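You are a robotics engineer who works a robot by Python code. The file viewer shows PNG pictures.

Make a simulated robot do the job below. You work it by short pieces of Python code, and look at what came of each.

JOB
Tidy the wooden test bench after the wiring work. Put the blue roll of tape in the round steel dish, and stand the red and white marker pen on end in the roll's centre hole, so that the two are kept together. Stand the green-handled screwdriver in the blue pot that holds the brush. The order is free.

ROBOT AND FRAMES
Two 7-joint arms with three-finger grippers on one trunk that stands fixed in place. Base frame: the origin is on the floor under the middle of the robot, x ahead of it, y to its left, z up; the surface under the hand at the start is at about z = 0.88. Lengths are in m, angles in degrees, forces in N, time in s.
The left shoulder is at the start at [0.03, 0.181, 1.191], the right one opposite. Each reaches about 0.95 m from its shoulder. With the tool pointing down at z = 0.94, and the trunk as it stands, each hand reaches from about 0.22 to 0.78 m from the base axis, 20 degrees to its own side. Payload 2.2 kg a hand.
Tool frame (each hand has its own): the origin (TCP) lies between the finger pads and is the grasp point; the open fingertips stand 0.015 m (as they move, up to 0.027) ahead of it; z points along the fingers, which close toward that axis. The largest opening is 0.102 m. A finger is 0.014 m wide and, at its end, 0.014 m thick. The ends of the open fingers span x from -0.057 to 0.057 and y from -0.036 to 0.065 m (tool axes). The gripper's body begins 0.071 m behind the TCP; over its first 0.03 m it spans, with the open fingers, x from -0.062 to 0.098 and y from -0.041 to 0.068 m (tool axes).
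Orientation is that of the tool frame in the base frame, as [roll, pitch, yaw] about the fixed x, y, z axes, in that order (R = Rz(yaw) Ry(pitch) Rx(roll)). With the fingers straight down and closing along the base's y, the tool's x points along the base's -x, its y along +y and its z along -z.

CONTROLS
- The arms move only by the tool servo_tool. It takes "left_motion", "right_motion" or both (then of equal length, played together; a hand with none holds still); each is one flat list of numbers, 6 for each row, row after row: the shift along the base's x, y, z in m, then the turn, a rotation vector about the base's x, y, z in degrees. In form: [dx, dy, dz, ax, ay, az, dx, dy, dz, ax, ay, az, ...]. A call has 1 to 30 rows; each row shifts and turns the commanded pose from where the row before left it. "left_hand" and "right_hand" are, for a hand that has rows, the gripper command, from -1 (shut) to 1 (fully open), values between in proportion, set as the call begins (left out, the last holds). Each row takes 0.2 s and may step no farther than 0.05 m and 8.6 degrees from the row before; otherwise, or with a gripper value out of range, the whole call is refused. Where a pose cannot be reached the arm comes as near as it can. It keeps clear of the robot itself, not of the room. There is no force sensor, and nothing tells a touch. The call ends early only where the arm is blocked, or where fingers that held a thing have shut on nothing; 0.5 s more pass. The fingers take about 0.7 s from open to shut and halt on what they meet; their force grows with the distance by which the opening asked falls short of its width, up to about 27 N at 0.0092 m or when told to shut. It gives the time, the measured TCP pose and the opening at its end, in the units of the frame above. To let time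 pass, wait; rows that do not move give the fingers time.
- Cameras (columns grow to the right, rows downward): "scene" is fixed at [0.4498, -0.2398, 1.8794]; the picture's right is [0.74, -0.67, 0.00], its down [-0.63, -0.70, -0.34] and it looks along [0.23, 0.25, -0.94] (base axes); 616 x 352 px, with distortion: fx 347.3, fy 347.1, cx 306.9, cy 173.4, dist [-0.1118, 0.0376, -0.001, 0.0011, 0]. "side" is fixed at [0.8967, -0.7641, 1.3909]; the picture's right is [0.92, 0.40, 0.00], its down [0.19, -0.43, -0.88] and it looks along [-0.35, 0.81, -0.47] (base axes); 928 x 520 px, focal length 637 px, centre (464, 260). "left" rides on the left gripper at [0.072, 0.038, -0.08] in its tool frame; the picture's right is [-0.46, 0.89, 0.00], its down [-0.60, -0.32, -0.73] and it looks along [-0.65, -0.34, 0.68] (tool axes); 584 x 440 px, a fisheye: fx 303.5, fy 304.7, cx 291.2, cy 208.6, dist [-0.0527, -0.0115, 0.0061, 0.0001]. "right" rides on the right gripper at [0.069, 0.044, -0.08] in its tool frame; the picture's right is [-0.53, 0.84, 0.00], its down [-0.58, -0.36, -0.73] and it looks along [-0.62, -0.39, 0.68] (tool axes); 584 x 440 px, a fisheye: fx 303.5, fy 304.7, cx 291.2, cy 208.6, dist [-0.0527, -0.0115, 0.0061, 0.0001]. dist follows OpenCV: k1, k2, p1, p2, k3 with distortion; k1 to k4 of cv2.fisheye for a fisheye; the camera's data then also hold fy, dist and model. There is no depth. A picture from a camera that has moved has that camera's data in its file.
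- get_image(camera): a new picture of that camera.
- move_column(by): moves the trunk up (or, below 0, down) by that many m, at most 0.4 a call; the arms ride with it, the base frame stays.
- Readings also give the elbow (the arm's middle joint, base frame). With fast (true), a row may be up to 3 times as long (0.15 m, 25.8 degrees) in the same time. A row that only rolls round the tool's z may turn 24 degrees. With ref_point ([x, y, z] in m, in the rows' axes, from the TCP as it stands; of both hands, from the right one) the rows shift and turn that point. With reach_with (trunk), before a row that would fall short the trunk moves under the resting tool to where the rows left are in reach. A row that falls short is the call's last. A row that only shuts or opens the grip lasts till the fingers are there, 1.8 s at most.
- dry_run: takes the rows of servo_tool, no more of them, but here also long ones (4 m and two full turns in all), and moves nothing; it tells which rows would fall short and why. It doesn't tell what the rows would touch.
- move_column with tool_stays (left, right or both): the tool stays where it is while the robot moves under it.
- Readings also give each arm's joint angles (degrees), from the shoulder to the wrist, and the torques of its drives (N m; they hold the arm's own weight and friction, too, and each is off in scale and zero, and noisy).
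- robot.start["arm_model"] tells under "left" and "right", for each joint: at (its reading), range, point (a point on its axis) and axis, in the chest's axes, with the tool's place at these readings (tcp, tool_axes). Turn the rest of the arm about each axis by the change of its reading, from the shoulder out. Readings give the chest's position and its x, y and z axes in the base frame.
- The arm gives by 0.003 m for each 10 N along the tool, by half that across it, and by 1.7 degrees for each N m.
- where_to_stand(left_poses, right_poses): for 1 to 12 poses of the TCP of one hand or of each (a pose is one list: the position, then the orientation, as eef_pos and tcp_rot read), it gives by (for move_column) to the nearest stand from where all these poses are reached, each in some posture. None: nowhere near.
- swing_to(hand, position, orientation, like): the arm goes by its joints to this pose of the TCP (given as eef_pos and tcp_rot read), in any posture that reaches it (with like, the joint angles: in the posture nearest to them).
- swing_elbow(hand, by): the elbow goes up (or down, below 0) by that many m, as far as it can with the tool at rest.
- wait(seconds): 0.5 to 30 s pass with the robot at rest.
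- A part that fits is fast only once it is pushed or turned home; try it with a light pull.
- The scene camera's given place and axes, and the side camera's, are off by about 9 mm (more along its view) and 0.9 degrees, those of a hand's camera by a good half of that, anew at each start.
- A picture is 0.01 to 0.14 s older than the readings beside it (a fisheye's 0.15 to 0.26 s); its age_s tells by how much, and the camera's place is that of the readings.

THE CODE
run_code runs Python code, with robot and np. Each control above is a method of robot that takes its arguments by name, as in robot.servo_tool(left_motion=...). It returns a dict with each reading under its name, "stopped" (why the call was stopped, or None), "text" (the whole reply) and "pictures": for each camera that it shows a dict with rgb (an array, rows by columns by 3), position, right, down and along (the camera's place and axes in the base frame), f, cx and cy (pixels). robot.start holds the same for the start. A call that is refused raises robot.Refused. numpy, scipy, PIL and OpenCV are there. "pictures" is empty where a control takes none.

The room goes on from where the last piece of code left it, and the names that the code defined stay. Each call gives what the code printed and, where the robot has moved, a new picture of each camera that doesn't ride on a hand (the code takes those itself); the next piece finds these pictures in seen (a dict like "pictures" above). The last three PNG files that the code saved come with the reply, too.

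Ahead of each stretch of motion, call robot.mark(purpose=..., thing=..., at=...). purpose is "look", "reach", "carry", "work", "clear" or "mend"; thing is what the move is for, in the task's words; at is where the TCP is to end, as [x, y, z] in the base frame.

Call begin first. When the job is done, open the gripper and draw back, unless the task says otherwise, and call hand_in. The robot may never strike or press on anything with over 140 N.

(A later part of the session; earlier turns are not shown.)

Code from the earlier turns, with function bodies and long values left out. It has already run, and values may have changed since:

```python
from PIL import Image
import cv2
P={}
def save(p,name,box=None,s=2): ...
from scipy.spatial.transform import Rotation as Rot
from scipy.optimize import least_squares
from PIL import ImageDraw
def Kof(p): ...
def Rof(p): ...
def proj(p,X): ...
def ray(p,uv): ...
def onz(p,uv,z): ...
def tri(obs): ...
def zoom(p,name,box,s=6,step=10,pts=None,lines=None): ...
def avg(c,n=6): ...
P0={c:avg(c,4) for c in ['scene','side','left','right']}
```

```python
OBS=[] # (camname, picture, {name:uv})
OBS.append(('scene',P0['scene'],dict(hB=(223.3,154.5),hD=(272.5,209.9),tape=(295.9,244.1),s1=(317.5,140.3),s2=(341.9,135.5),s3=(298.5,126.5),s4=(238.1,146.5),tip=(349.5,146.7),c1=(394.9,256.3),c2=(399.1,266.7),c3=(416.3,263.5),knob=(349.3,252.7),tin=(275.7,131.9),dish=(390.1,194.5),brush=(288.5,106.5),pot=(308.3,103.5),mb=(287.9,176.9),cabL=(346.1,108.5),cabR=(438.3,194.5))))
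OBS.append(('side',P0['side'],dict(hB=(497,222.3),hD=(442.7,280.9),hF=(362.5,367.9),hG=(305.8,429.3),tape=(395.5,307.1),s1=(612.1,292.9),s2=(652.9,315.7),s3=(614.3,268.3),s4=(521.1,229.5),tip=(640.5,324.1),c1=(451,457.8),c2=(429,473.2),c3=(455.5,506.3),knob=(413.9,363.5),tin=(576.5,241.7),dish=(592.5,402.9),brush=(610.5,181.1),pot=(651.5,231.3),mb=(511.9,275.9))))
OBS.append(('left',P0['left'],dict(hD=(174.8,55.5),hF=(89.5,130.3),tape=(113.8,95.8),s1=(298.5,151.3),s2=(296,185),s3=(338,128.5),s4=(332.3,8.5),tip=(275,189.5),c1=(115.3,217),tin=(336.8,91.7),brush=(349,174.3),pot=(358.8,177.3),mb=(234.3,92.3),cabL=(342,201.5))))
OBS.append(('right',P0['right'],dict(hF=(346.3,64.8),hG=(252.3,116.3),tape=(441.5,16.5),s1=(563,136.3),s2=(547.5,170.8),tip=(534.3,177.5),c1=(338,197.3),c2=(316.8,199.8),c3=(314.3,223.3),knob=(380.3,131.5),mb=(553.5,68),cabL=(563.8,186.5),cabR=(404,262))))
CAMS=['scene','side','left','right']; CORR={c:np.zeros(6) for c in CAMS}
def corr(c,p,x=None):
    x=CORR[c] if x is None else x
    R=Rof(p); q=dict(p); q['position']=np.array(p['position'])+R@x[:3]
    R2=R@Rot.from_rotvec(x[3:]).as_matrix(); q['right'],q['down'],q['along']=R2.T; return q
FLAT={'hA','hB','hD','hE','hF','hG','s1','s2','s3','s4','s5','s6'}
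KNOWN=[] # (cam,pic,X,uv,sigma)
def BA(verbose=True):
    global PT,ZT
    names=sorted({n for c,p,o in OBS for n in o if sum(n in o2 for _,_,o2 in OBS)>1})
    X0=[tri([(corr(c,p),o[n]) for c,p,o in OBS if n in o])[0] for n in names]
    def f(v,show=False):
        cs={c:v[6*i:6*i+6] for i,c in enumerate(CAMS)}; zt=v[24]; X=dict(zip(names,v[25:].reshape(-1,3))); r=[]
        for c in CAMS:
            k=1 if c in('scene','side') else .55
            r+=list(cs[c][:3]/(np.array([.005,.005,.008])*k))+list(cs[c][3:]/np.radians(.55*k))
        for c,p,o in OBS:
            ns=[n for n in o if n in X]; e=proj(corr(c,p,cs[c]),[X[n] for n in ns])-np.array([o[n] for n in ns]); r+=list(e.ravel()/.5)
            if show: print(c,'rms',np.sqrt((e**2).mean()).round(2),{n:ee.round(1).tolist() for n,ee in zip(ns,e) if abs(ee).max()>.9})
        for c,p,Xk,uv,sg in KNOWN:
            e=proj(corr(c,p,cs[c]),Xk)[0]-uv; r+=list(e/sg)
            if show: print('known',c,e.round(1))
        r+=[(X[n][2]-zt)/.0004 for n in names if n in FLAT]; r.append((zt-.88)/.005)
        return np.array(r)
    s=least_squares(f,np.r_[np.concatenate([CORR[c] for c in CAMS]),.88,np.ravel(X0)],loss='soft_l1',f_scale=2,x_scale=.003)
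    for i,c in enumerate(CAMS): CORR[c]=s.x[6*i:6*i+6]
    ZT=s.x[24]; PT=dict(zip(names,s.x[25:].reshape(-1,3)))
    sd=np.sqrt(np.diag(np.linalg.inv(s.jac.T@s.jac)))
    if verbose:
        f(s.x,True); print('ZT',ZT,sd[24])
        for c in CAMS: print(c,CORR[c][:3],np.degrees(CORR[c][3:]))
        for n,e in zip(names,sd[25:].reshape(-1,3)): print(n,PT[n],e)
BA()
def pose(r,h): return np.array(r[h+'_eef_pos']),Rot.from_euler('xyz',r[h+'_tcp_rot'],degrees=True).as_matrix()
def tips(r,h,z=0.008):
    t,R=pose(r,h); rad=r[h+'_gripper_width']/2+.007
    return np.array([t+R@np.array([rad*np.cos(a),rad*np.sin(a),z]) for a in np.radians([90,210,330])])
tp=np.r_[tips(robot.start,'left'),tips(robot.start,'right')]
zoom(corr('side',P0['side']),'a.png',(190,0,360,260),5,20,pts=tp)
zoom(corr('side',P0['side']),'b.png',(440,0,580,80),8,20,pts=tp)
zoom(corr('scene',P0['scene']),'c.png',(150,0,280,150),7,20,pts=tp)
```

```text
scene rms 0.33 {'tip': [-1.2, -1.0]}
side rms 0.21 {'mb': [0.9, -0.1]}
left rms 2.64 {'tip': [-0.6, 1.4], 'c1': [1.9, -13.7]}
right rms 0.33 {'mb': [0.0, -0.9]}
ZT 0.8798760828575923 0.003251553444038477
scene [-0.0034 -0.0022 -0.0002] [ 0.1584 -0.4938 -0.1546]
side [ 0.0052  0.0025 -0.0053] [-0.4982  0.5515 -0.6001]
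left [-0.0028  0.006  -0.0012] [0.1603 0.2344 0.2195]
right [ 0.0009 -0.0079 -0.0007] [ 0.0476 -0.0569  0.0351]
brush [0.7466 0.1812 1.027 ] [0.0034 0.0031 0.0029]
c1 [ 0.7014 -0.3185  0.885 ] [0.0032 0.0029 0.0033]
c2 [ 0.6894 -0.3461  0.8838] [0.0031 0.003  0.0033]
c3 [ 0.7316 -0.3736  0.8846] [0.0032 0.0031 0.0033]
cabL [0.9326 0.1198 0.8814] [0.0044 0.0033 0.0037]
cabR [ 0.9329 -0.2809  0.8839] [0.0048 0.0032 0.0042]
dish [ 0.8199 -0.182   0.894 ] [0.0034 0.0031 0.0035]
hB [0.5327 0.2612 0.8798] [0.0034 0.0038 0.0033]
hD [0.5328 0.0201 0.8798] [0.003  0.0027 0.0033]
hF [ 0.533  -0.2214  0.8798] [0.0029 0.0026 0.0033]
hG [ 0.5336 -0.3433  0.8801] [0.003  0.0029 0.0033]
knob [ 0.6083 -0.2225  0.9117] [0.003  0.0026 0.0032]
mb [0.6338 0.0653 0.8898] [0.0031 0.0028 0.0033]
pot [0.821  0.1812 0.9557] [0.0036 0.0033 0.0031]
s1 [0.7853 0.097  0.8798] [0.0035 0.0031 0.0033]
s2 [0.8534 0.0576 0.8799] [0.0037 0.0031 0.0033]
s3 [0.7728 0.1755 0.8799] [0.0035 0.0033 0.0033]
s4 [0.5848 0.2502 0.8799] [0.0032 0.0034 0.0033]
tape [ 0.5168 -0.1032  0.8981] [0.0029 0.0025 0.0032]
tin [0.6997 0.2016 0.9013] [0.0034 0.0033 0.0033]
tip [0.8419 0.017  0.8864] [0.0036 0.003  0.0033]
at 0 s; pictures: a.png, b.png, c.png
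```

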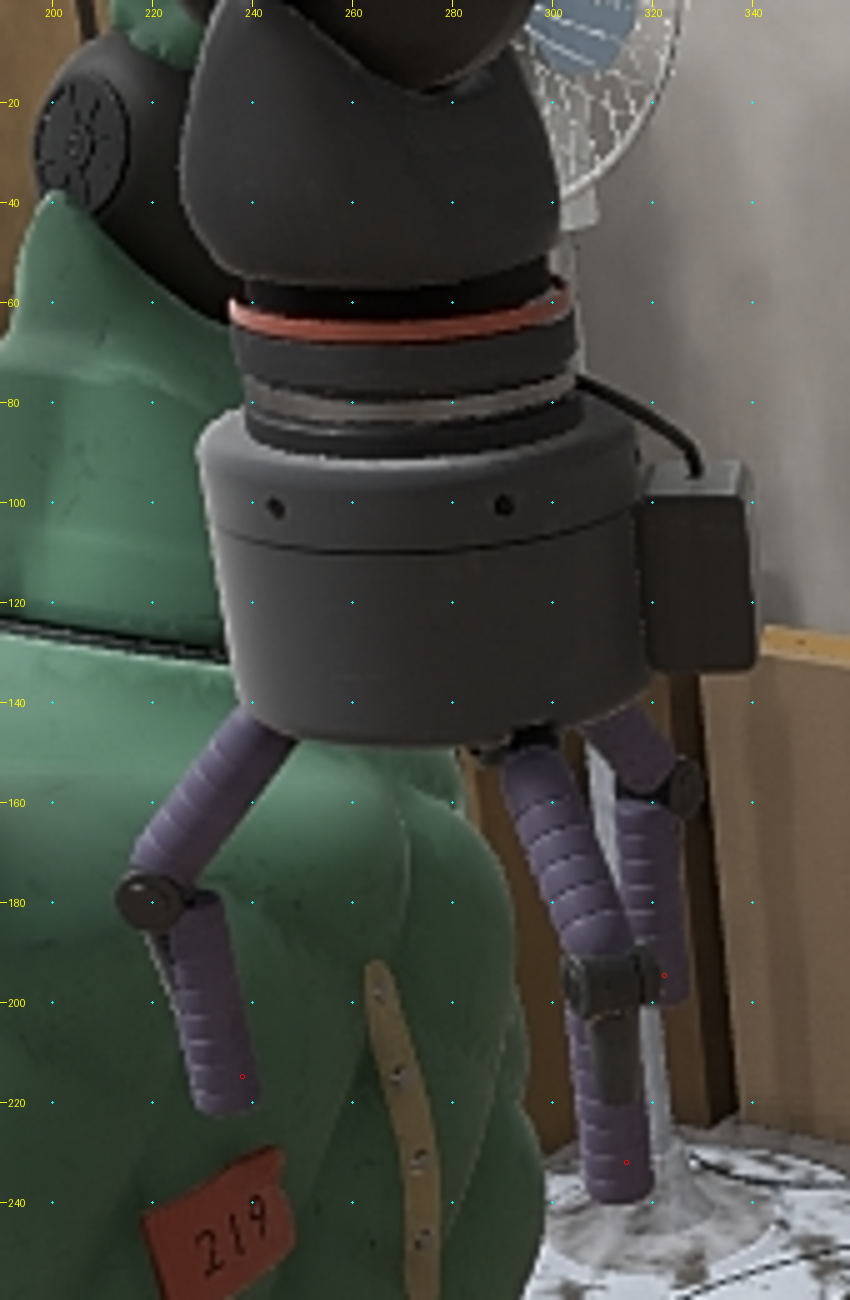

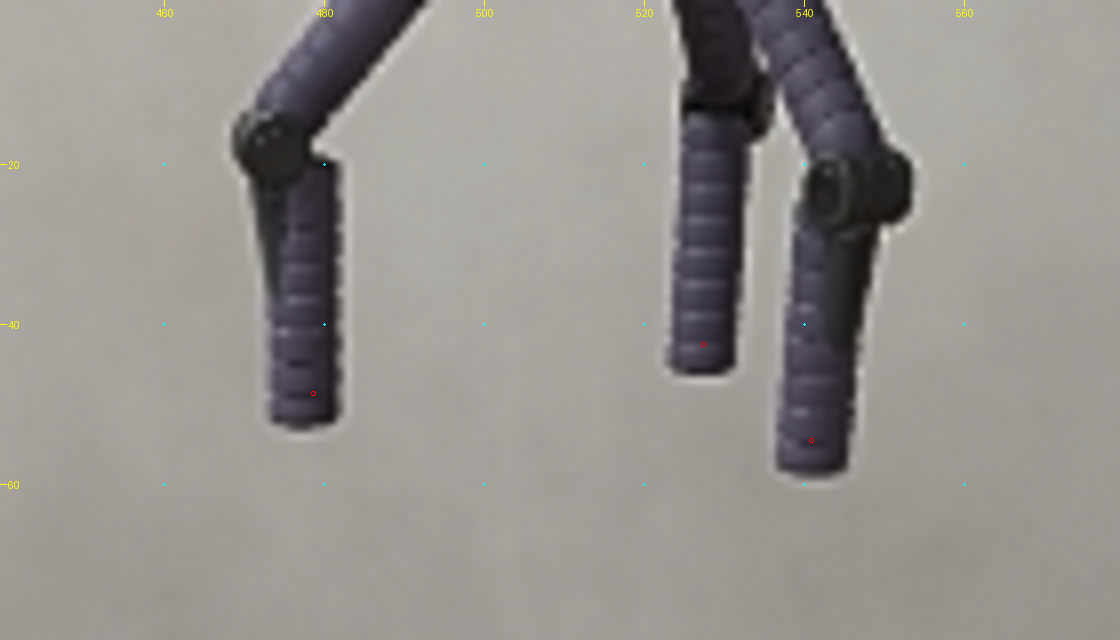

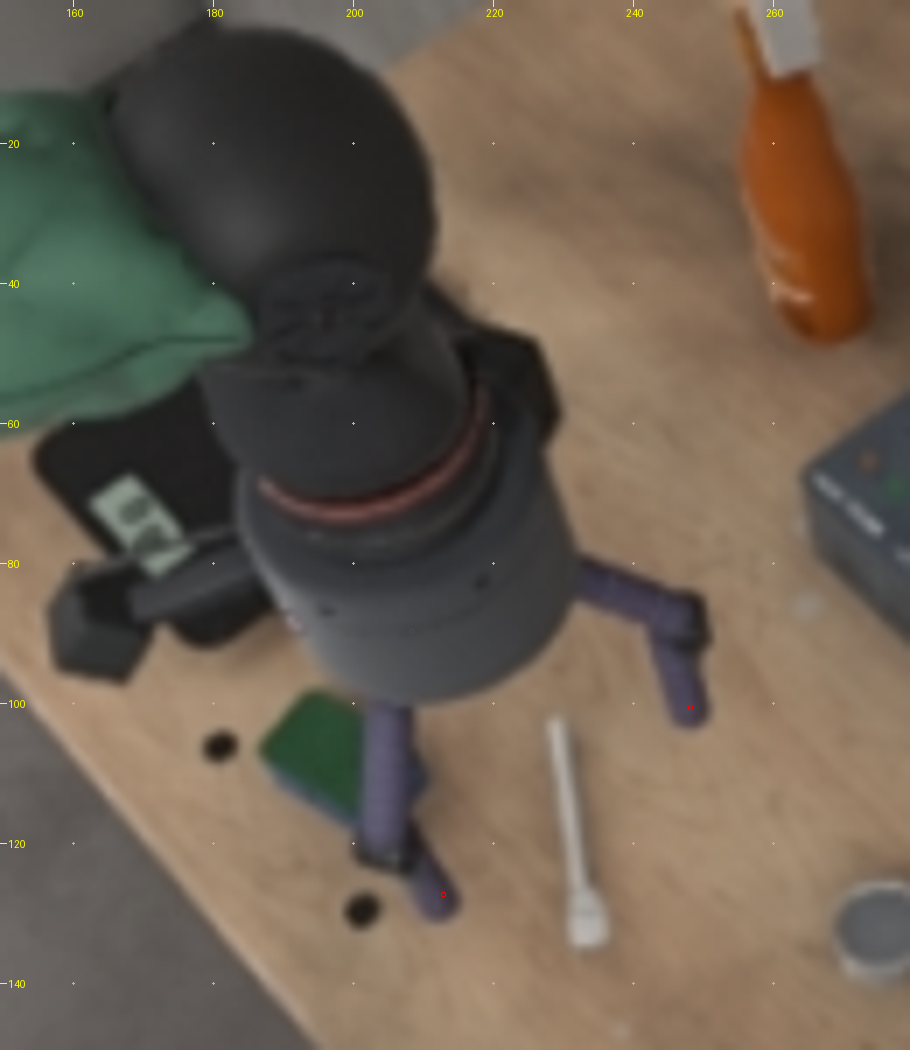

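```python
o=OBS[2][2]; o['c3']=o.pop('c1')
r0=robot.start
tr=tips(r0,'right',.015); tl=tips(r0,'left',.015)
KNOWN[:]=[('side',P0['side'],X,np.array(uv),.8) for X,uv in zip(np.r_[tr,tl],[(321.5,199.1),(313.5,238.7),(235.1,221.1),(527.1,45.8),(540.9,58.4),(477.6,52.4)])]
BA()
C={c:corr(c,P0[c]) for c in CAMS}
def circ(c,r,n=72):
    a=np.linspace(0,2*np.pi,n+1); return np.c_[c[0]+r*np.cos(a),c[1]+r*np.sin(a),np.full(n+1,c[2])]
def fitcirc(obs,x0):
    def f(v):
        r=[]
        for p,uvs in obs:
            q=proj(p,circ(v[:3],v[3],360))
            for uv in uvs:
                i=np.argmin(np.linalg.norm(q[:-1]-uv,axis=1)); t=q[i+1]-q[i]; t/=np.linalg.norm(t); d=uv-q[i]; r.append(t[0]*d[1]-t[1]*d[0])
        return np.array(r)
    s=least_squares(f,x0,x_scale=.001); return s.x,np.sqrt((s.fun**2).mean())
def U(box,s,pts): return [np.array([box[0]+x/s-.5,box[1]+y/s-.5]) for x,y in pts]
rim=fitcirc([(C['side'],U((500,290),5,[(146,440),(220,322),(400,268),(600,300),(755,385),(820,520),(750,638),(540,700),(330,660),(190,555)])),(C['scene'],U((190,60),5,[(885,660),(1010,534),(1142,660),(1020,785),(925,748),(1105,570)])),(C['left'],U((70,0),4,[(339,885),(440,812),(612,930),(520,1005),(400,968)]))],[.82,-.18,.92,.075]); print('rim',rim)
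fl=fitcirc([(C['side'],U((500,290),5,[(193,520),(270,428),(420,391),(600,435),(700,505),(744,610)])),(C['scene'],U((190,60),5,[(1000,572),(1075,605),(1105,675)])),(C['left'],U((70,0),4,[(372,860),(420,915),(500,937),(580,905)]))],[.82,-.18,.89,.062]); print('floor',fl)
tt=fitcirc([(C['side'],U((350,220),5,[(120,445),(232,381),(341,437),(228,499)])),(C['right'],U((230,0),4,[(950,80),(860,177),(925,150),(935,15)])),(C['scene'],U((190,60),5,[(477,923),(588,923),(532,866),(532,980)]))],[.517,-.103,.898,.031]); print('tape',tt)
th=fitcirc([(C['side'],U((350,220),5,[(169,440),(231,406),(292,437),(229,471)])),(C['right'],U((230,0),4,[(790,58),(845,7),(907,75),(855,128)]))],[.517,-.103,.898,.016]); print('hole',th)
pr=fitcirc([(C['side'],U((520,90),5,[(552,700),(650,664),(771,720),(680,756)])),(C['left'],U((70,0),4,[(1073,718),(1160,645),(1243,700),(1150,774)])),(C['scene'],U((190,60),5,[(541,220),(595,174),(648,220)]))],[.82,.18,.956,.036]); print('pot',pr)
for n,obs in dict(mcap=[('side',(350,220),5,(666,255)),('scene',(190,60),5,(435,640)),('left',(70,0),4,(583,273)),('right',(230,0),4,(1275,139))],
  mend=[('side',(350,220),5,(1088,338)),('scene',(190,60),5,(597,491)),('left',(70,0),4,(785,535)),('right',(230,0),4,(1311,465))],
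  collar=[('side',(500,290),5,(765,402)),('scene',(190,60),5,(947,510)),('left',(70,0),4,(684,872))],
  cabTL=[('side',(520,90),5,(1199,86)),('scene',(200,40),4,(634,34))]).items():
    X,e=tri([(C[c],U(b,s,[p])[0]) for c,b,s,p in obs]); print(n,X,e); PT[n]=X
print('butt',onz(C['side'],U((500,290),5,[(808,605)])[0],ZT+.008))
L=[circ(v[0][:3],v[0][3]) for v in (rim,fl,tt,th,pr)]
zoom(C['side'],'a.png',(360,200,740,470),4,20,lines=L)
zoom(C['side'],'b.png',(620,310,720,460),9,10)
zoom(C['left'],'c.png',(200,170,300,260),12,10)
```

```text
scene rms 0.31 {'tip': [-1.0, -1.0]}
side rms 0.2 {}
left rms 0.3 {'tip': [-0.5, 1.0]}
right rms 0.3 {'mb': [0.1, -1.1]}
known side [-0.5  0.9]
known side [-0.3 -0.3]
known side [ 1.1 -0.3]
known side [-0.1  0.2]
known side [-0.3 -0.1]
known side [ 0.5 -0. ]
ZT 0.881459328315282 0.0017236830213100442
scene [-0.0033 -0.0016  0.0075] [ 0.1912 -0.4888 -0.1164]
side [0.0061 0.0029 0.0015] [-0.4427  0.5384 -0.5454]
left [-0.0016  0.0039  0.0008] [-0.1402 -0.051   0.0415]
right [ 0.0025 -0.008   0.0023] [0.1661 0.0614 0.1413]
brush [0.7461 0.1801 1.0267] [0.0012 0.0028 0.0014]
c1 [ 0.7007 -0.3153  0.8847] [0.0015 0.0018 0.002 ]
c2 [ 0.6889 -0.3433  0.8845] [0.0016 0.0018 0.002 ]
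c3 [ 0.7308 -0.3706  0.8851] [0.0016 0.0018 0.002 ]
cabL [0.9301 0.118  0.8834] [0.0022 0.0029 0.0025]
cabR [ 0.9309 -0.2789  0.8841] [0.0033 0.0021 0.0032]
dish [ 0.8186 -0.1807  0.8948] [0.0015 0.0025 0.0023]
hB [0.5339 0.2587 0.8814] [0.0018 0.0035 0.0018]
hD [0.5339 0.0195 0.8814] [0.0015 0.0024 0.0017]
hF [ 0.534  -0.2202  0.8815] [0.0015 0.0019 0.0017]
hG [ 0.5345 -0.3405  0.8816] [0.0016 0.0018 0.0018]
knob [ 0.6087 -0.221   0.9127] [0.0014 0.0019 0.0017]
mb [0.6342 0.0643 0.8912] [0.0014 0.0026 0.0018]
pot [0.8199 0.1795 0.9562] [0.0013 0.0029 0.0017]
s1 [0.7844 0.0955 0.8814] [0.0014 0.0027 0.0018]
s2 [0.8519 0.0563 0.8815] [0.0014 0.0027 0.0018]
s3 [0.7719 0.1735 0.8815] [0.0014 0.003  0.0018]
s4 [0.5855 0.2478 0.8815] [0.0016 0.0031 0.0018]
tape [ 0.518  -0.1031  0.8997] [0.0015 0.0021 0.0017]
tin [0.6995 0.1996 0.9025] [0.0014 0.003  0.0019]
tip [0.8404 0.0161 0.8879] [0.0014 0.0026 0.0019]
rim (array([ 0.8182, -0.1795,  0.9239,  0.0751]), np.float64(0.7738237305034207))
floor (array([ 0.8175, -0.1789,  0.8943,  0.0626]), np.float64(1.0459125363741453))
tape (array([ 0.5181, -0.1024,  0.8998,  0.0314]), np.float64(0.34051634733351877))
hole (array([ 0.5181, -0.1025,  0.8996,  0.0172]), np.float64(0.08615614947083801))
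pot (array([0.8202, 0.1797, 0.9563, 0.0332]), np.float64(0.28578095848181706))
mcap [0.5848 0.0627 0.8899] [array([ 0.5, -0. ]), array([-0.5,  0.1]), array([-0.4, -0.2]), array([-0.2,  0.9])]
mend [0.7214 0.0678 0.8909] [array([ 0.5, -0.2]), array([0., 0.]), array([-0.3,  0.1]), array([-0.1, -0.5])]
collar [ 0.872  -0.0842  0.8901] [array([-0.1,  0.3]), array([-0.1, -0.2]), array([-0.2,  0.1])]
cabTL [0.929  0.1152 1.1805] [array([ 0.3, -0.2]), array([-0.1,  0.1])]
butt [ 0.8928 -0.1547  0.8895]
at 0 s; pictures: a.png, b.png, c.png
```

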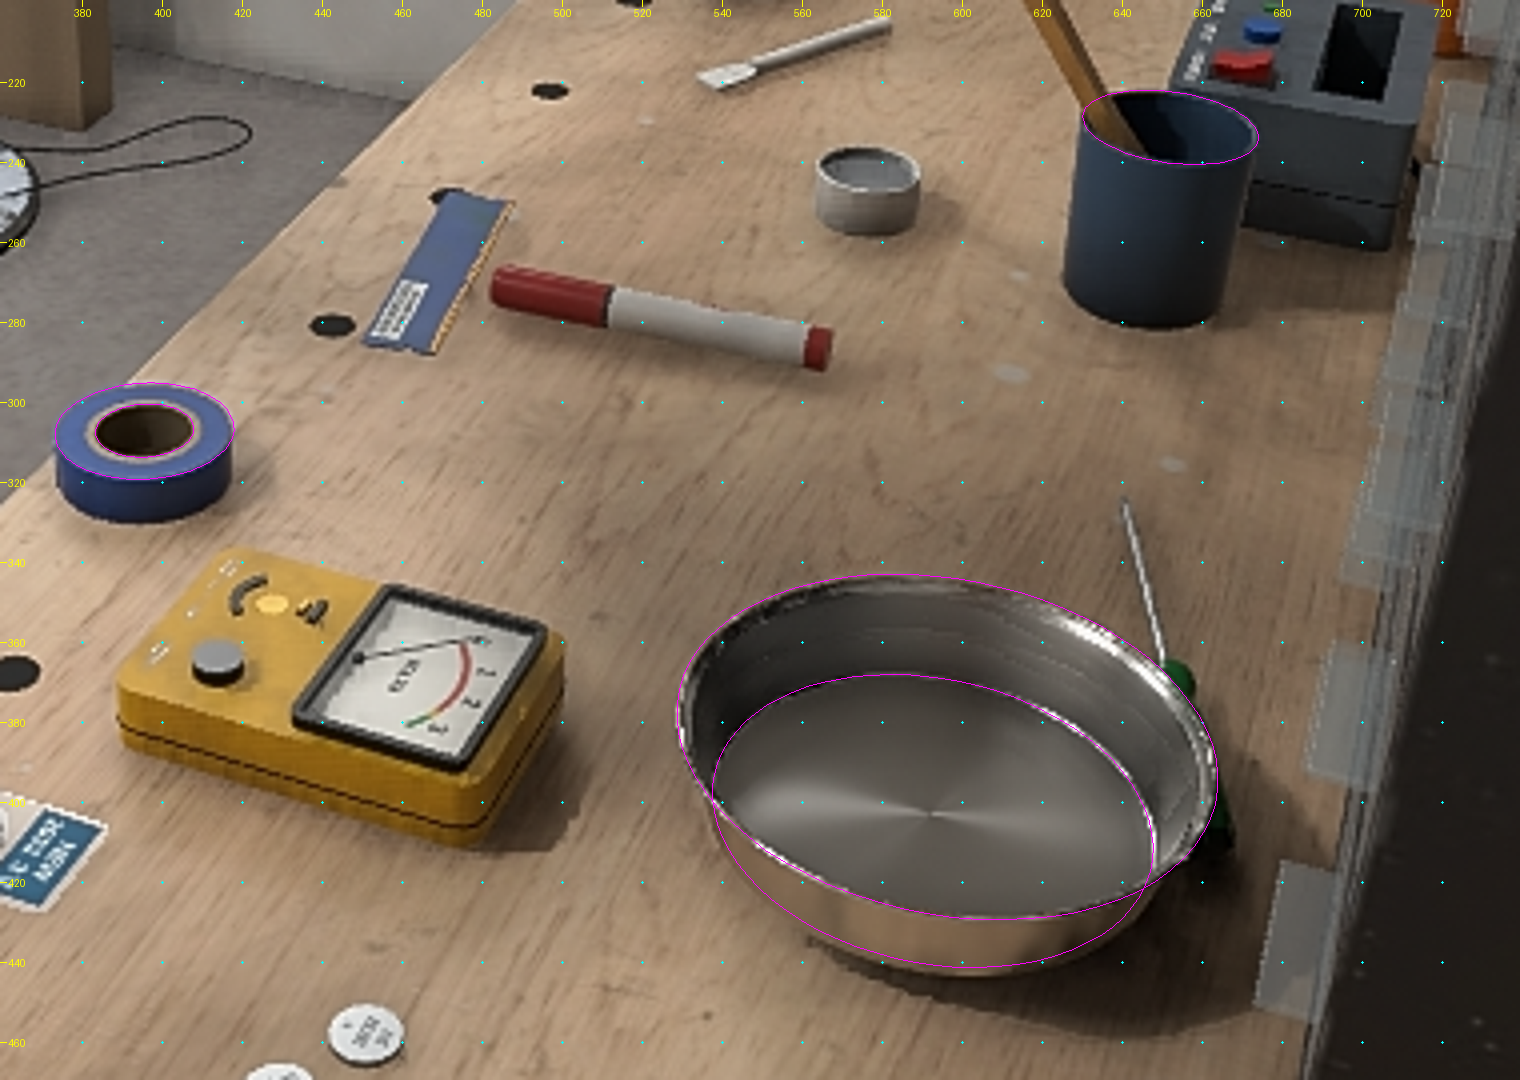

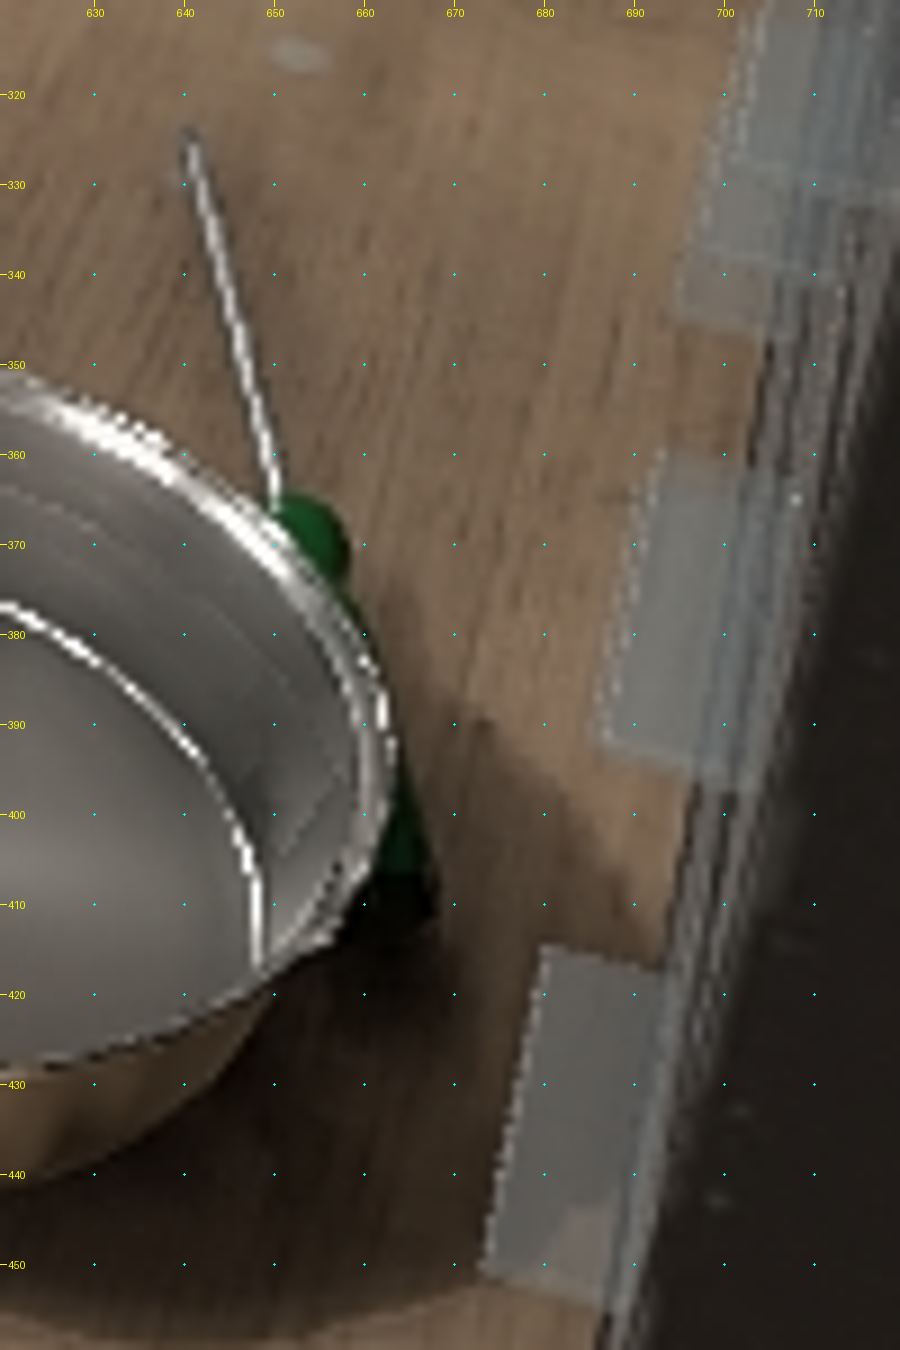

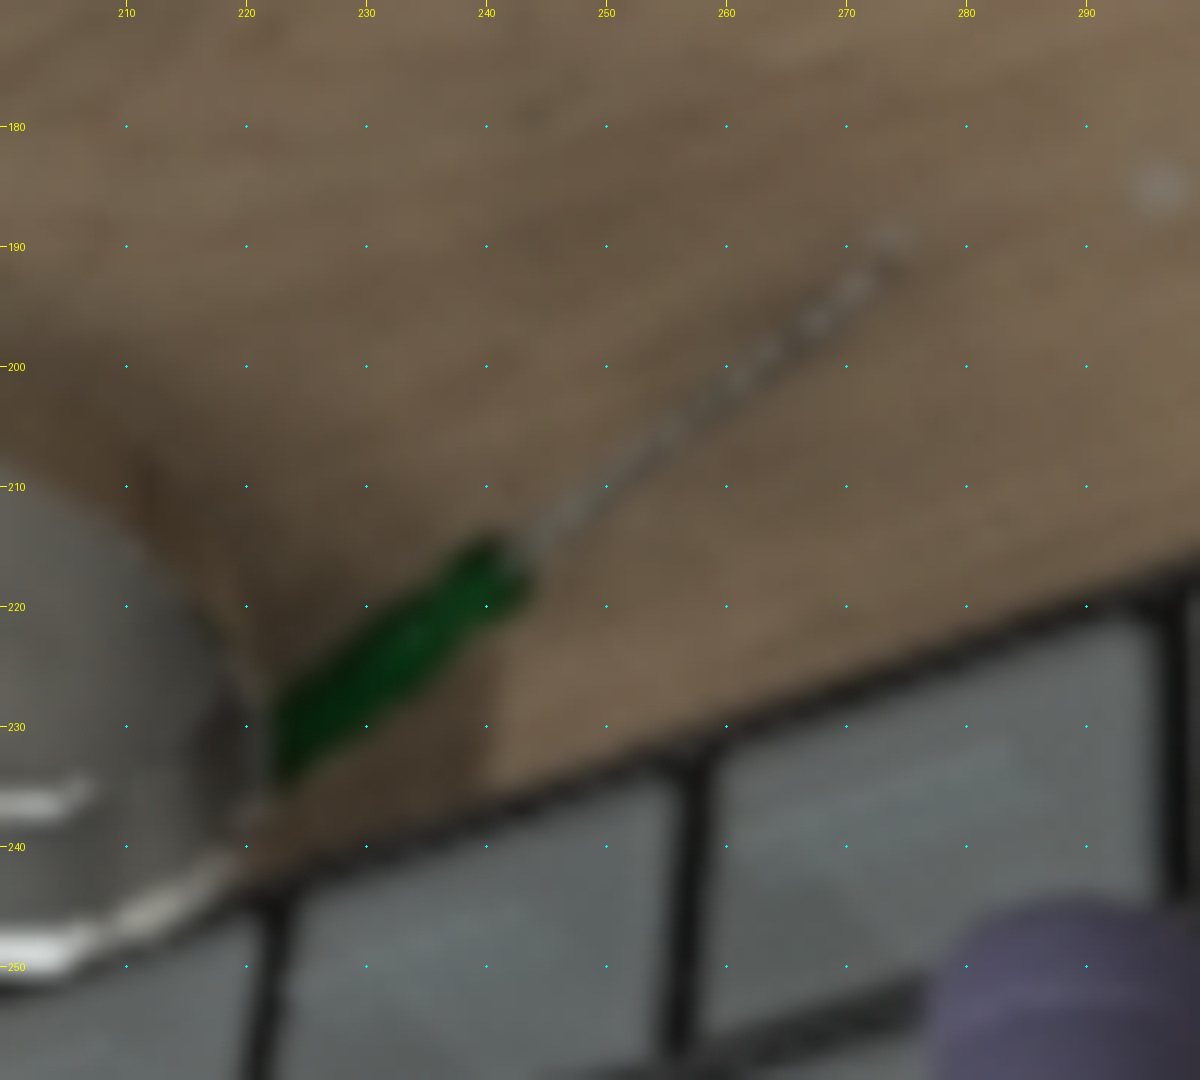

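```python
ST=robot.start
AM=robot.start['arm_model']
def FK(h,q,full=False,chest=None):
    m=AM[h]; R=np.eye(3); t=np.zeros(3); pts=[]
    for i in range(7):
        a=np.array(m['axis'][i]); a=a/np.linalg.norm(a); p=np.array(m['point'][i])
        pts.append(R@p+t)
        Ri=Rot.from_rotvec(a*np.radians(q[i]-m['at'][i])).as_matrix()
        t=R@(p-Ri@p)+t; R=R@Ri
    cp=np.array(ST['chest position']) if chest is None else np.array(chest); cR=np.array(ST['chest axes']).T
    X=cp+cR@(R@np.array(m['tcp'])+t); Rt=cR@R@np.array(m['tool_axes']).T
    if full: return X,Rt,np.array([cp+cR@p for p in pts])
    return X,Rt
for h in('left','right'): print(FK(h,ST[h+'_joint angles'])[0],ST[h+'_eef_pos'])
def TR(az,tilt,top):
    """tool leans 'tilt' from straight down, pointing toward azimuth az; tool direction 'top' (deg in tool xy) faces forward/up"""
    a,t=np.radians([az,tilt]); f=np.array([np.cos(a),np.sin(a),0]); up=np.array([0,0,1.])
    z=f*np.sin(t)-up*np.cos(t); u=f*np.cos(t)+up*np.sin(t)
    return np.c_[u,np.cross(z,u),z]@Rot.from_euler('z',-top,degrees=True).as_matrix()
def eul(R): return Rot.from_matrix(R).as_euler('xyz',degrees=True)
def rows_of(p0,R0,poses):
    out=[]
    for p,R in poses:
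        out+=list(np.array(p)-p0)+list(np.degrees(Rot.from_matrix(R@R0.T).as_rotvec())); p0,R0=np.array(p),R
    return [float(v) for v in out]
def dry(h,poses):
    p,R=pose(ST,h); return robot.dry_run(**{h+'_motion':rows_of(p,R,poses)})['text']
for tilt in (10,13,16,20):
    R=TR(0,tilt,210); p=np.array([.808,-.18,.904])-R[:,2]*.02
    print(tilt,robot.where_to_stand(right_poses=[list(map(float,np.r_[p,eul(R)]))])['text'])
    print('   ',dry('right',[(p,R)]))
for az,tilt in ((-35,50),(-40,50),(-45,52),(-50,55),(-55,60)):
    R=TR(az,tilt,330); p=np.array([.879,-.099,.894])-R[:,2]*.024
    print(az,tilt,robot.where_to_stand(left_poses=[list(map(float,np.r_[p,eul(R)]))])['text'])
    print('   ',dry('left',[(p,R)]))
```

```text
[0.573  0.192  1.2224] [0.5759, 0.1927, 1.2189]
[ 0.4816 -0.261   1.1141] [0.4855, -0.2616, 1.1115]
10 by: None
    right hand would fall short: row 1 (row 1: the arm is stretched; short by 0.01 m and 1.0 degrees; no clear posture reaches the last pose from here; it does with the tool turned by [15.0, -26.0, 3.0] degrees about the base axes; with reach_with the robot looks for a place from which the rows are in reach)
13 by: None
    every row is in reach
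16 by: None
    every row is in reach
20 by: None
    every row is in reach
-35 50 by: None
    every row is in reach
-40 50 by: None
    left hand would fall short: row 1 (row 1: the arm is stretched; short by 0.007 m and 1.0 degrees; the last pose is in reach with the trunk moved by -0.05 m; with reach_with the robot looks for a place from which the rows are in reach)
-45 52 by: None
    left hand would fall short: row 1 (row 1: the arm is stretched; short by 0.019 m and 4.0 degrees; the last pose is in reach with the trunk moved by -0.05 m; with reach_with the robot looks for a place from which the rows are in reach)
-50 55 by: None
    left hand would fall short: row 1 (row 1: the arm is stretched; short by 0.035 m and 7.0 degrees; the last pose is in reach with the trunk moved by -0.1 m; with reach_with the robot looks for a place from which the rows are in reach)
-55 60 by: None
    left hand would fall short: row 1 (row 1: the arm is stretched; short by 0.057 m and 12.0 degrees; no clear posture reaches the last pose from here; with reach_with the robot looks for a place from which the rows are in reach)
at 0 s; pictures: scene, side
```

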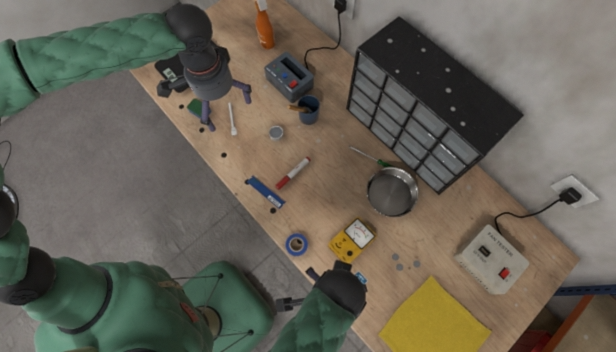

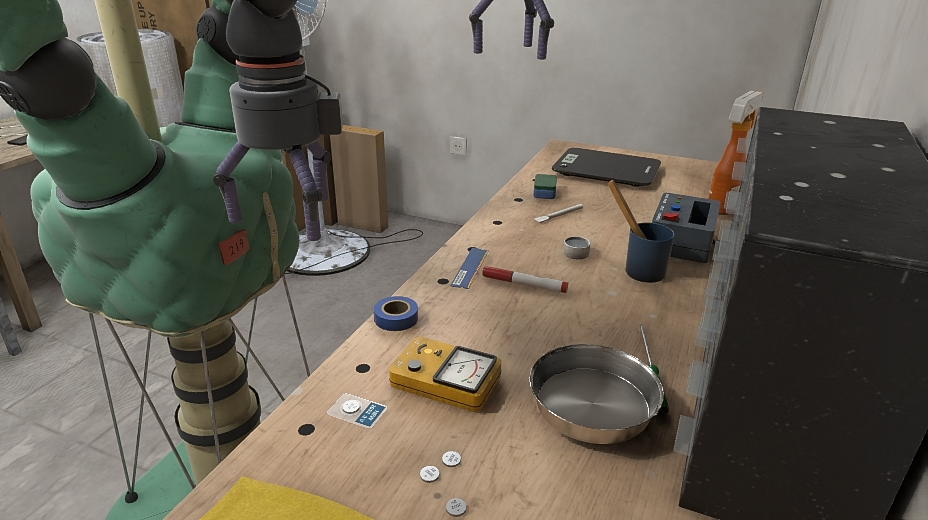

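```python
from scipy.interpolate import PchipInterpolator
from scipy.ndimage import gaussian_filter1d
CMD={}
def upd(r):
    global ST
    ST={**ST,**{k:v for k,v in r.items() if k!='pictures'}}; return r
def show(h):
    p,R=pose(ST,h); print(h,'pos',p,'rot',np.round(eul(R),1),'w',ST[h+'_gripper_width'],'q',ST[h+'_joint angles'],'stopped',ST['stopped'],'t',ST['time'])
    if h in CMD: print('   err',p-CMD[h][0],np.degrees(Rot.from_matrix(R@CMD[h][1].T).as_rotvec()).round(2))
def plan(p0,R0,wps,v=.04,w=7.5,blend=.6,acc=2.0,dec=2.5):
    """wps: (p,R[,v]); polyline with rounded corners, eased at both ends"""
    ps=[np.array(p0)]; qs=[Rot.from_matrix(R0).as_quat()]; pa,Ra=np.array(p0),R0; N=40
    for wp in wps:
        pb,Rb=np.array(wp[0],float),wp[1]; vv=wp[2] if len(wp)>2 else v
        rv=Rot.from_matrix(Rb@Ra.T).as_rotvec(); T=max(np.linalg.norm(pb-pa)/vv,np.degrees(np.linalg.norm(rv))/w,.05); n=int(np.ceil(T*N))
        for s in np.arange(1,n+1)/n:
            ps.append(pa+(pb-pa)*s); q=(Rot.from_rotvec(rv*s)*Rot.from_matrix(Ra)).as_quat(); qs.append(q if q@qs[-1]>0 else -q)
        pa,Ra=pb,Rb
    A=np.c_[np.array(ps),np.array(qs)]; M=len(A)-1
    if len(wps)>1 and blend>0:
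        pad=int(4*blend*N)+1; B=np.pad(A,((pad,pad),(0,0)),mode='reflect',reflect_type='odd'); A=gaussian_filter1d(B,blend*N,axis=0)[pad:-pad]
    T=M/N
    for n in range(1,200):
        t=np.arange(n)+.5; sp=np.minimum(1,np.minimum(t/acc if acc else 1,(n-t)/dec if dec else 1))*np.ones(n)
        if sp.sum()>=T: break
    s=np.cumsum(sp)/sp.sum()*M
    O=np.array([np.interp(s,np.arange(M+1),A[:,k]) for k in range(7)]).T
    return [(o[:3],Rot.from_quat(o[3:]).as_matrix()) for o in O]
def cur(h): return CMD.get(h) or pose(ST,h)
def play(left=None,right=None,lh=None,rh=None):
    T={'left':left,'right':right}; G={'left':lh,'right':rh}
    n=max(len(t) for t in T.values() if t)
    for h in T:
        if T[h]: T[h]=list(T[h])+[T[h][-1]]*(n-len(T[h]))
    assert n<=30,n
    kw={}
    for h in T:
        if T[h]:
            kw[h+'_motion']=rows_of(*cur(h),T[h])
            if G[h] is not None: kw[h+'_hand']=float(G[h])
    r=upd(robot.servo_tool(**kw))
    for h in T:
        if T[h]:
            CMD[h]=T[h][-1]; show(h)
            if r['stopped']: CMD.pop(h)
    if r['stopped'] or 'short' in r['text']: print(r['text'])
    return r
def go(h,wps,hand=None,**k):
    t=plan(*cur(h),wps,**k); return play(**{h:t,h[0]+'h':hand})
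def grip(h,c,n=1): return play(**{h:[cur(h)]*n,h[0]+'h':c})
def L(x): return [round(float(v),4) for v in x]
Rg=TR(0,6,210); ctape=np.array([.518,-.1025,.8865]); pg=ctape-Rg[:,2]*.0255
robot.mark(purpose='reach',thing='blue roll of tape',at=L(pg))
r=upd(robot.move_column(by=-.10)); print(r['text'])
r=go('right',[(pg+[-.006,-.004,.06],Rg),(pg,Rg,.025)],hand=.75)
print(r['text'])
P1={c:avg(c,3) for c in CAMS}; S1=ST
zoom(corr('side',P1['side']),'a.png',(320,180,480,350),6,20,pts=tips(ST,'right',.02))
zoom(corr('right',P1['right']),'b.png',(0,0,584,440),2,40,lines=[circ(tt[0][:3],tt[0][3])],pts=list(PT.values()))
zoom(corr('left',P1['left']),'c.png',(0,0,584,440),2,40,pts=list(PT.values()))
```

```text
time: 1.8
left_eef_pos: [0.5768, 0.1917, 1.1192]
left_tcp_rot: [180.0, -0.1, 180.0]
left_gripper_width: 0.1001
left_joint angles: [-8.3, 25.1, 5.2, 76.8, -20.4, 76.6, 13.7]
left_joint torques: [-7.34, -18.65, -13.24, -7.38, 0.0, 0.1, 0.35]
left_elbow: [0.2366, 0.2596, 1.393]
right_eef_pos: [0.4852, -0.2616, 1.0116]
right_tcp_rot: [179.9, -0.1, -179.9]
right_gripper_width: 0.0996
right_joint angles: [3.0, 11.7, 12.0, 101.7, -24.3, 55.8, 11.0]
right_joint torques: [-4.77, -14.86, -11.36, -7.96, -0.12, -0.11, 0.1]
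right_elbow: [0.1786, -0.3045, 1.4079]
trunk travel left (down, up): [-0.175, 0.365]
chest position: [0.0036, -0.0009, 1.0904]
chest axes: [[1.0, 0.0, -0.003], [0.0, 1.0, 0.0003], [0.003, -0.0003, 1.0]]
right pos [ 0.5143 -0.1015  0.9124] rot [-177.     5.3 -150. ] w 0.087 q [-11.4, 23.4, 21.1, 99.8, -34.6, 38.6, 8.3] stopped None t 4.7
   err [-0.001   0.001   0.0005] [ 0.06 -0.09 -0.14]
time: 4.7
left_eef_pos: [0.5763, 0.1925, 1.1187]
left_tcp_rot: [180.0, -0.1, 180.0]
left_gripper_width: 0.1001
left_joint angles: [-8.2, 25.1, 5.2, 76.9, -20.4, 76.5, 13.7]
left_joint torques: [-7.49, -18.59, -13.62, -7.67, 0.04, 0.21, 0.3]
left_elbow: [0.2329, 0.2628, 1.397]
right_eef_pos: [0.5143, -0.1015, 0.9124]
right_tcp_rot: [-177.0, 5.3, -150.0]
right_gripper_width: 0.087
right_joint angles: [-11.4, 23.4, 21.1, 99.8, -34.6, 38.6, 8.3]
right_joint torques: [-6.21, -17.35, -12.01, -6.14, -0.03, -0.03, -0.04]
right_elbow: [0.2562, -0.2354, 1.3691]
right joints allow a turn about the tool's z of: [170.0, -180.0]
trunk travel left (down, up): [-0.175, 0.365]
chest position: [0.0033, 0.0011, 1.0904]
chest axes: [[1.0, 0.0, -0.0033], [0.0, 1.0, -0.0003], [0.0033, 0.0003, 1.0]]
at 5 s; pictures: scene, side, a.png, b.png, c.png
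```

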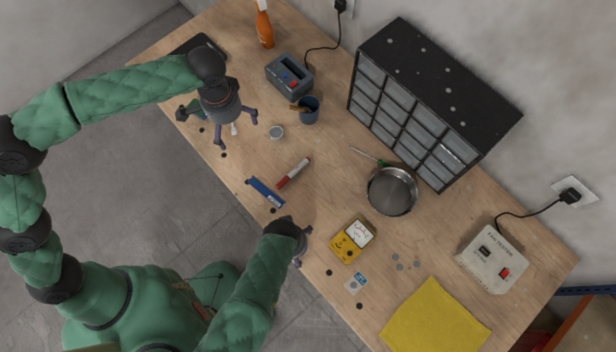

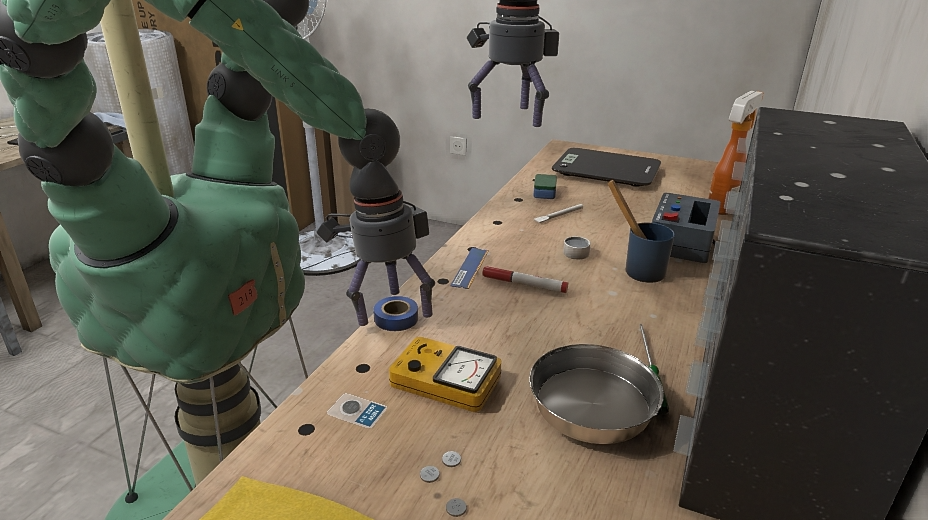

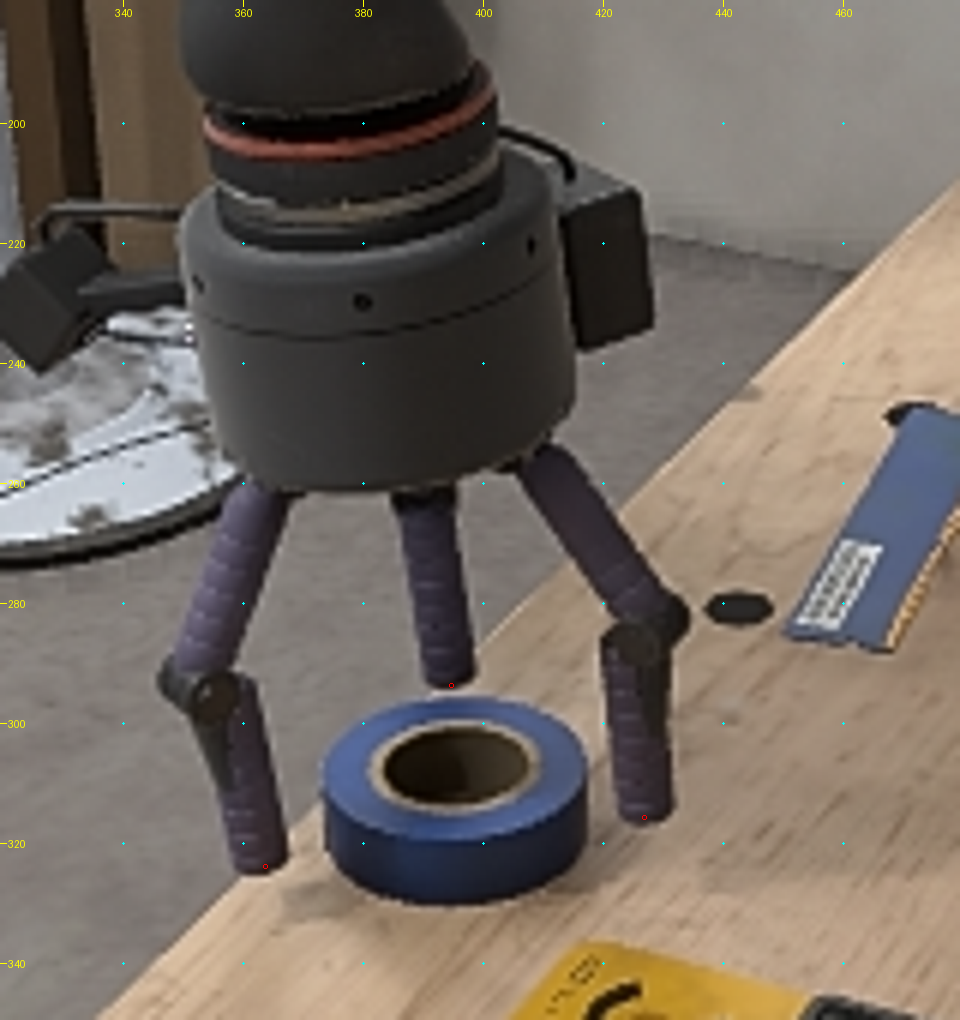

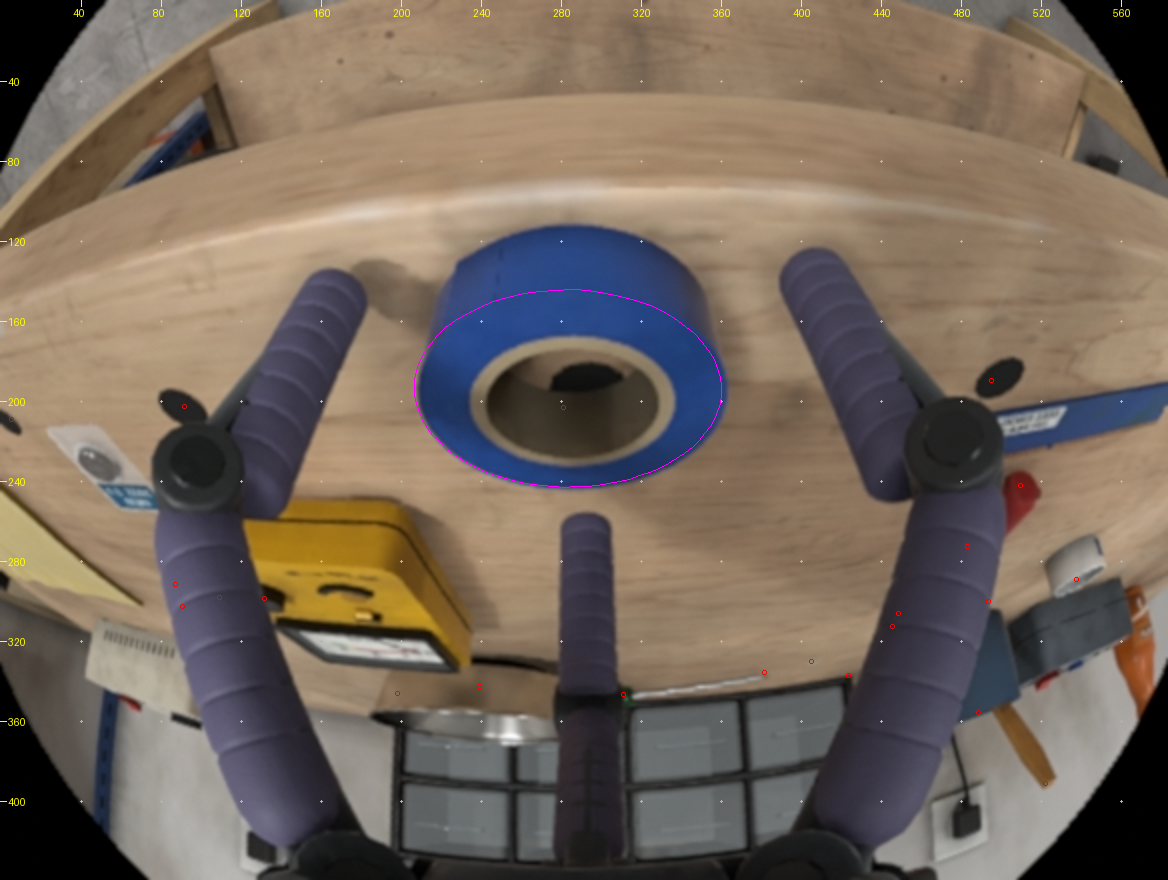

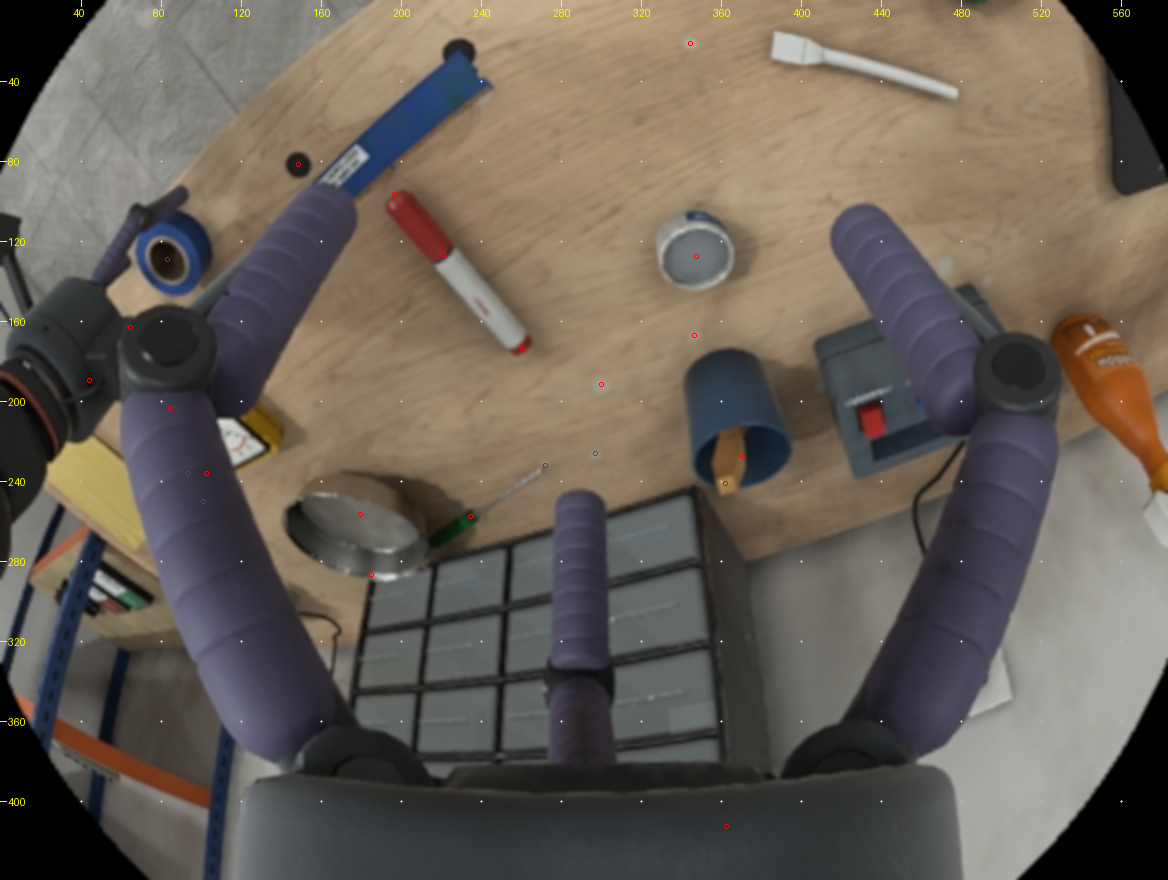

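```python
r=grip('right',0.05)
P2={c:avg(c,3) for c in ['side','right']}; S2=ST
OBS.append(('right',P1['right'],dict(hF=(91.3,203.3),hD=(499,188),brush=(522.5,390.5),tip=(382.5,337.5),cabL=(425,337.5))))
OBS.append(('left',P1['left'],dict(hD=(148.5,81.8),s4=(344.5,20.7),s1=(299.5,192),s2=(296.5,226.5),tin=(347.3,128),brush=(361.5,241.5))))
BA()
zoom(corr('side',P2['side']),'a.png',(340,250,450,340),9,10,pts=tips(ST,'right',.0255))
zoom(corr('right',P2['right']),'b.png',(0,0,584,440),2,40,pts=tips(ST,'right',.0255))
```

```text
right pos [ 0.5144 -0.1021  0.9144] rot [-177.     5.2 -150. ] w 0.0576 q [-11.4, 23.3, 21.0, 99.9, -34.6, 38.7, 8.3] stopped None t 5.9
   err [-0.0009  0.0004  0.0025] [ 0.01 -0.   -0.14]
scene rms 0.3 {'tip': [-0.9, -1.0]}
side rms 0.23 {'mb': [1.0, -0.1]}
left rms 0.42 {'tip': [-0.8, 1.5]}
right rms 0.31 {'mb': [0.1, -1.3]}
right rms 0.34 {}
left rms 0.21 {}
known side [-0.4  1. ]
known side [-0.1 -0.4]
known side [ 1.1 -0.2]
known side [0.1 0.2]
known side [-0.2 -0.2]
known side [ 0.6 -0. ]
ZT 0.8811355431940149 0.0009671404246737411
scene [-0.0025 -0.0013  0.0075] [ 0.1967 -0.6081 -0.0728]
side [0.0058 0.004  0.0027] [-0.3605  0.5281 -0.4882]
left [-0.0002  0.0028  0.0003] [-0.1253 -0.1526  0.0072]
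right [ 0.0016 -0.0081  0.0031] [0.3852 0.2086 0.2146]
brush [0.7457 0.1807 1.0257] [0.001  0.0014 0.001 ]
c1 [ 0.6997 -0.3145  0.8839] [0.0011 0.0011 0.0012]
c2 [ 0.6878 -0.3424  0.8837] [0.0011 0.0011 0.0012]
c3 [ 0.7297 -0.3697  0.8842] [0.0011 0.0011 0.0012]
cabL [0.929  0.1194 0.8828] [0.0018 0.0016 0.0015]
cabR [ 0.9302 -0.2781  0.8823] [0.003  0.0015 0.0026]
dish [ 0.8176 -0.1799  0.894 ] [0.0012 0.0018 0.0017]
hB [0.5329 0.2601 0.8811] [0.0014 0.002  0.001 ]
hD [0.5324 0.0208 0.881 ] [0.0009 0.001  0.001 ]
hF [ 0.5333 -0.2197  0.8813] [0.0009 0.0009 0.001 ]
hG [ 0.5337 -0.3397  0.8812] [0.001 0.001 0.001]
knob [ 0.6078 -0.2206  0.9123] [0.0009 0.001  0.0011]
mb [0.6333 0.0653 0.8908] [0.0011 0.0013 0.0012]
pot [0.8191 0.1805 0.9556] [0.0012 0.0016 0.0012]
s1 [0.7835 0.0961 0.8811] [0.0011 0.0014 0.001 ]
s2 [0.851  0.0568 0.8812] [0.0012 0.0014 0.001 ]
s3 [0.771  0.1745 0.8811] [0.0012 0.0016 0.001 ]
s4 [0.5843 0.2492 0.8811] [0.0011 0.0014 0.001 ]
tape [ 0.5172 -0.1025  0.8993] [0.0009 0.001  0.0011]
tin [0.6986 0.2004 0.9022] [0.0011 0.0014 0.0012]
tip [0.8396 0.0163 0.8881] [0.0012 0.0013 0.0011]
at 6 s; pictures: scene, side, a.png, b.png
```

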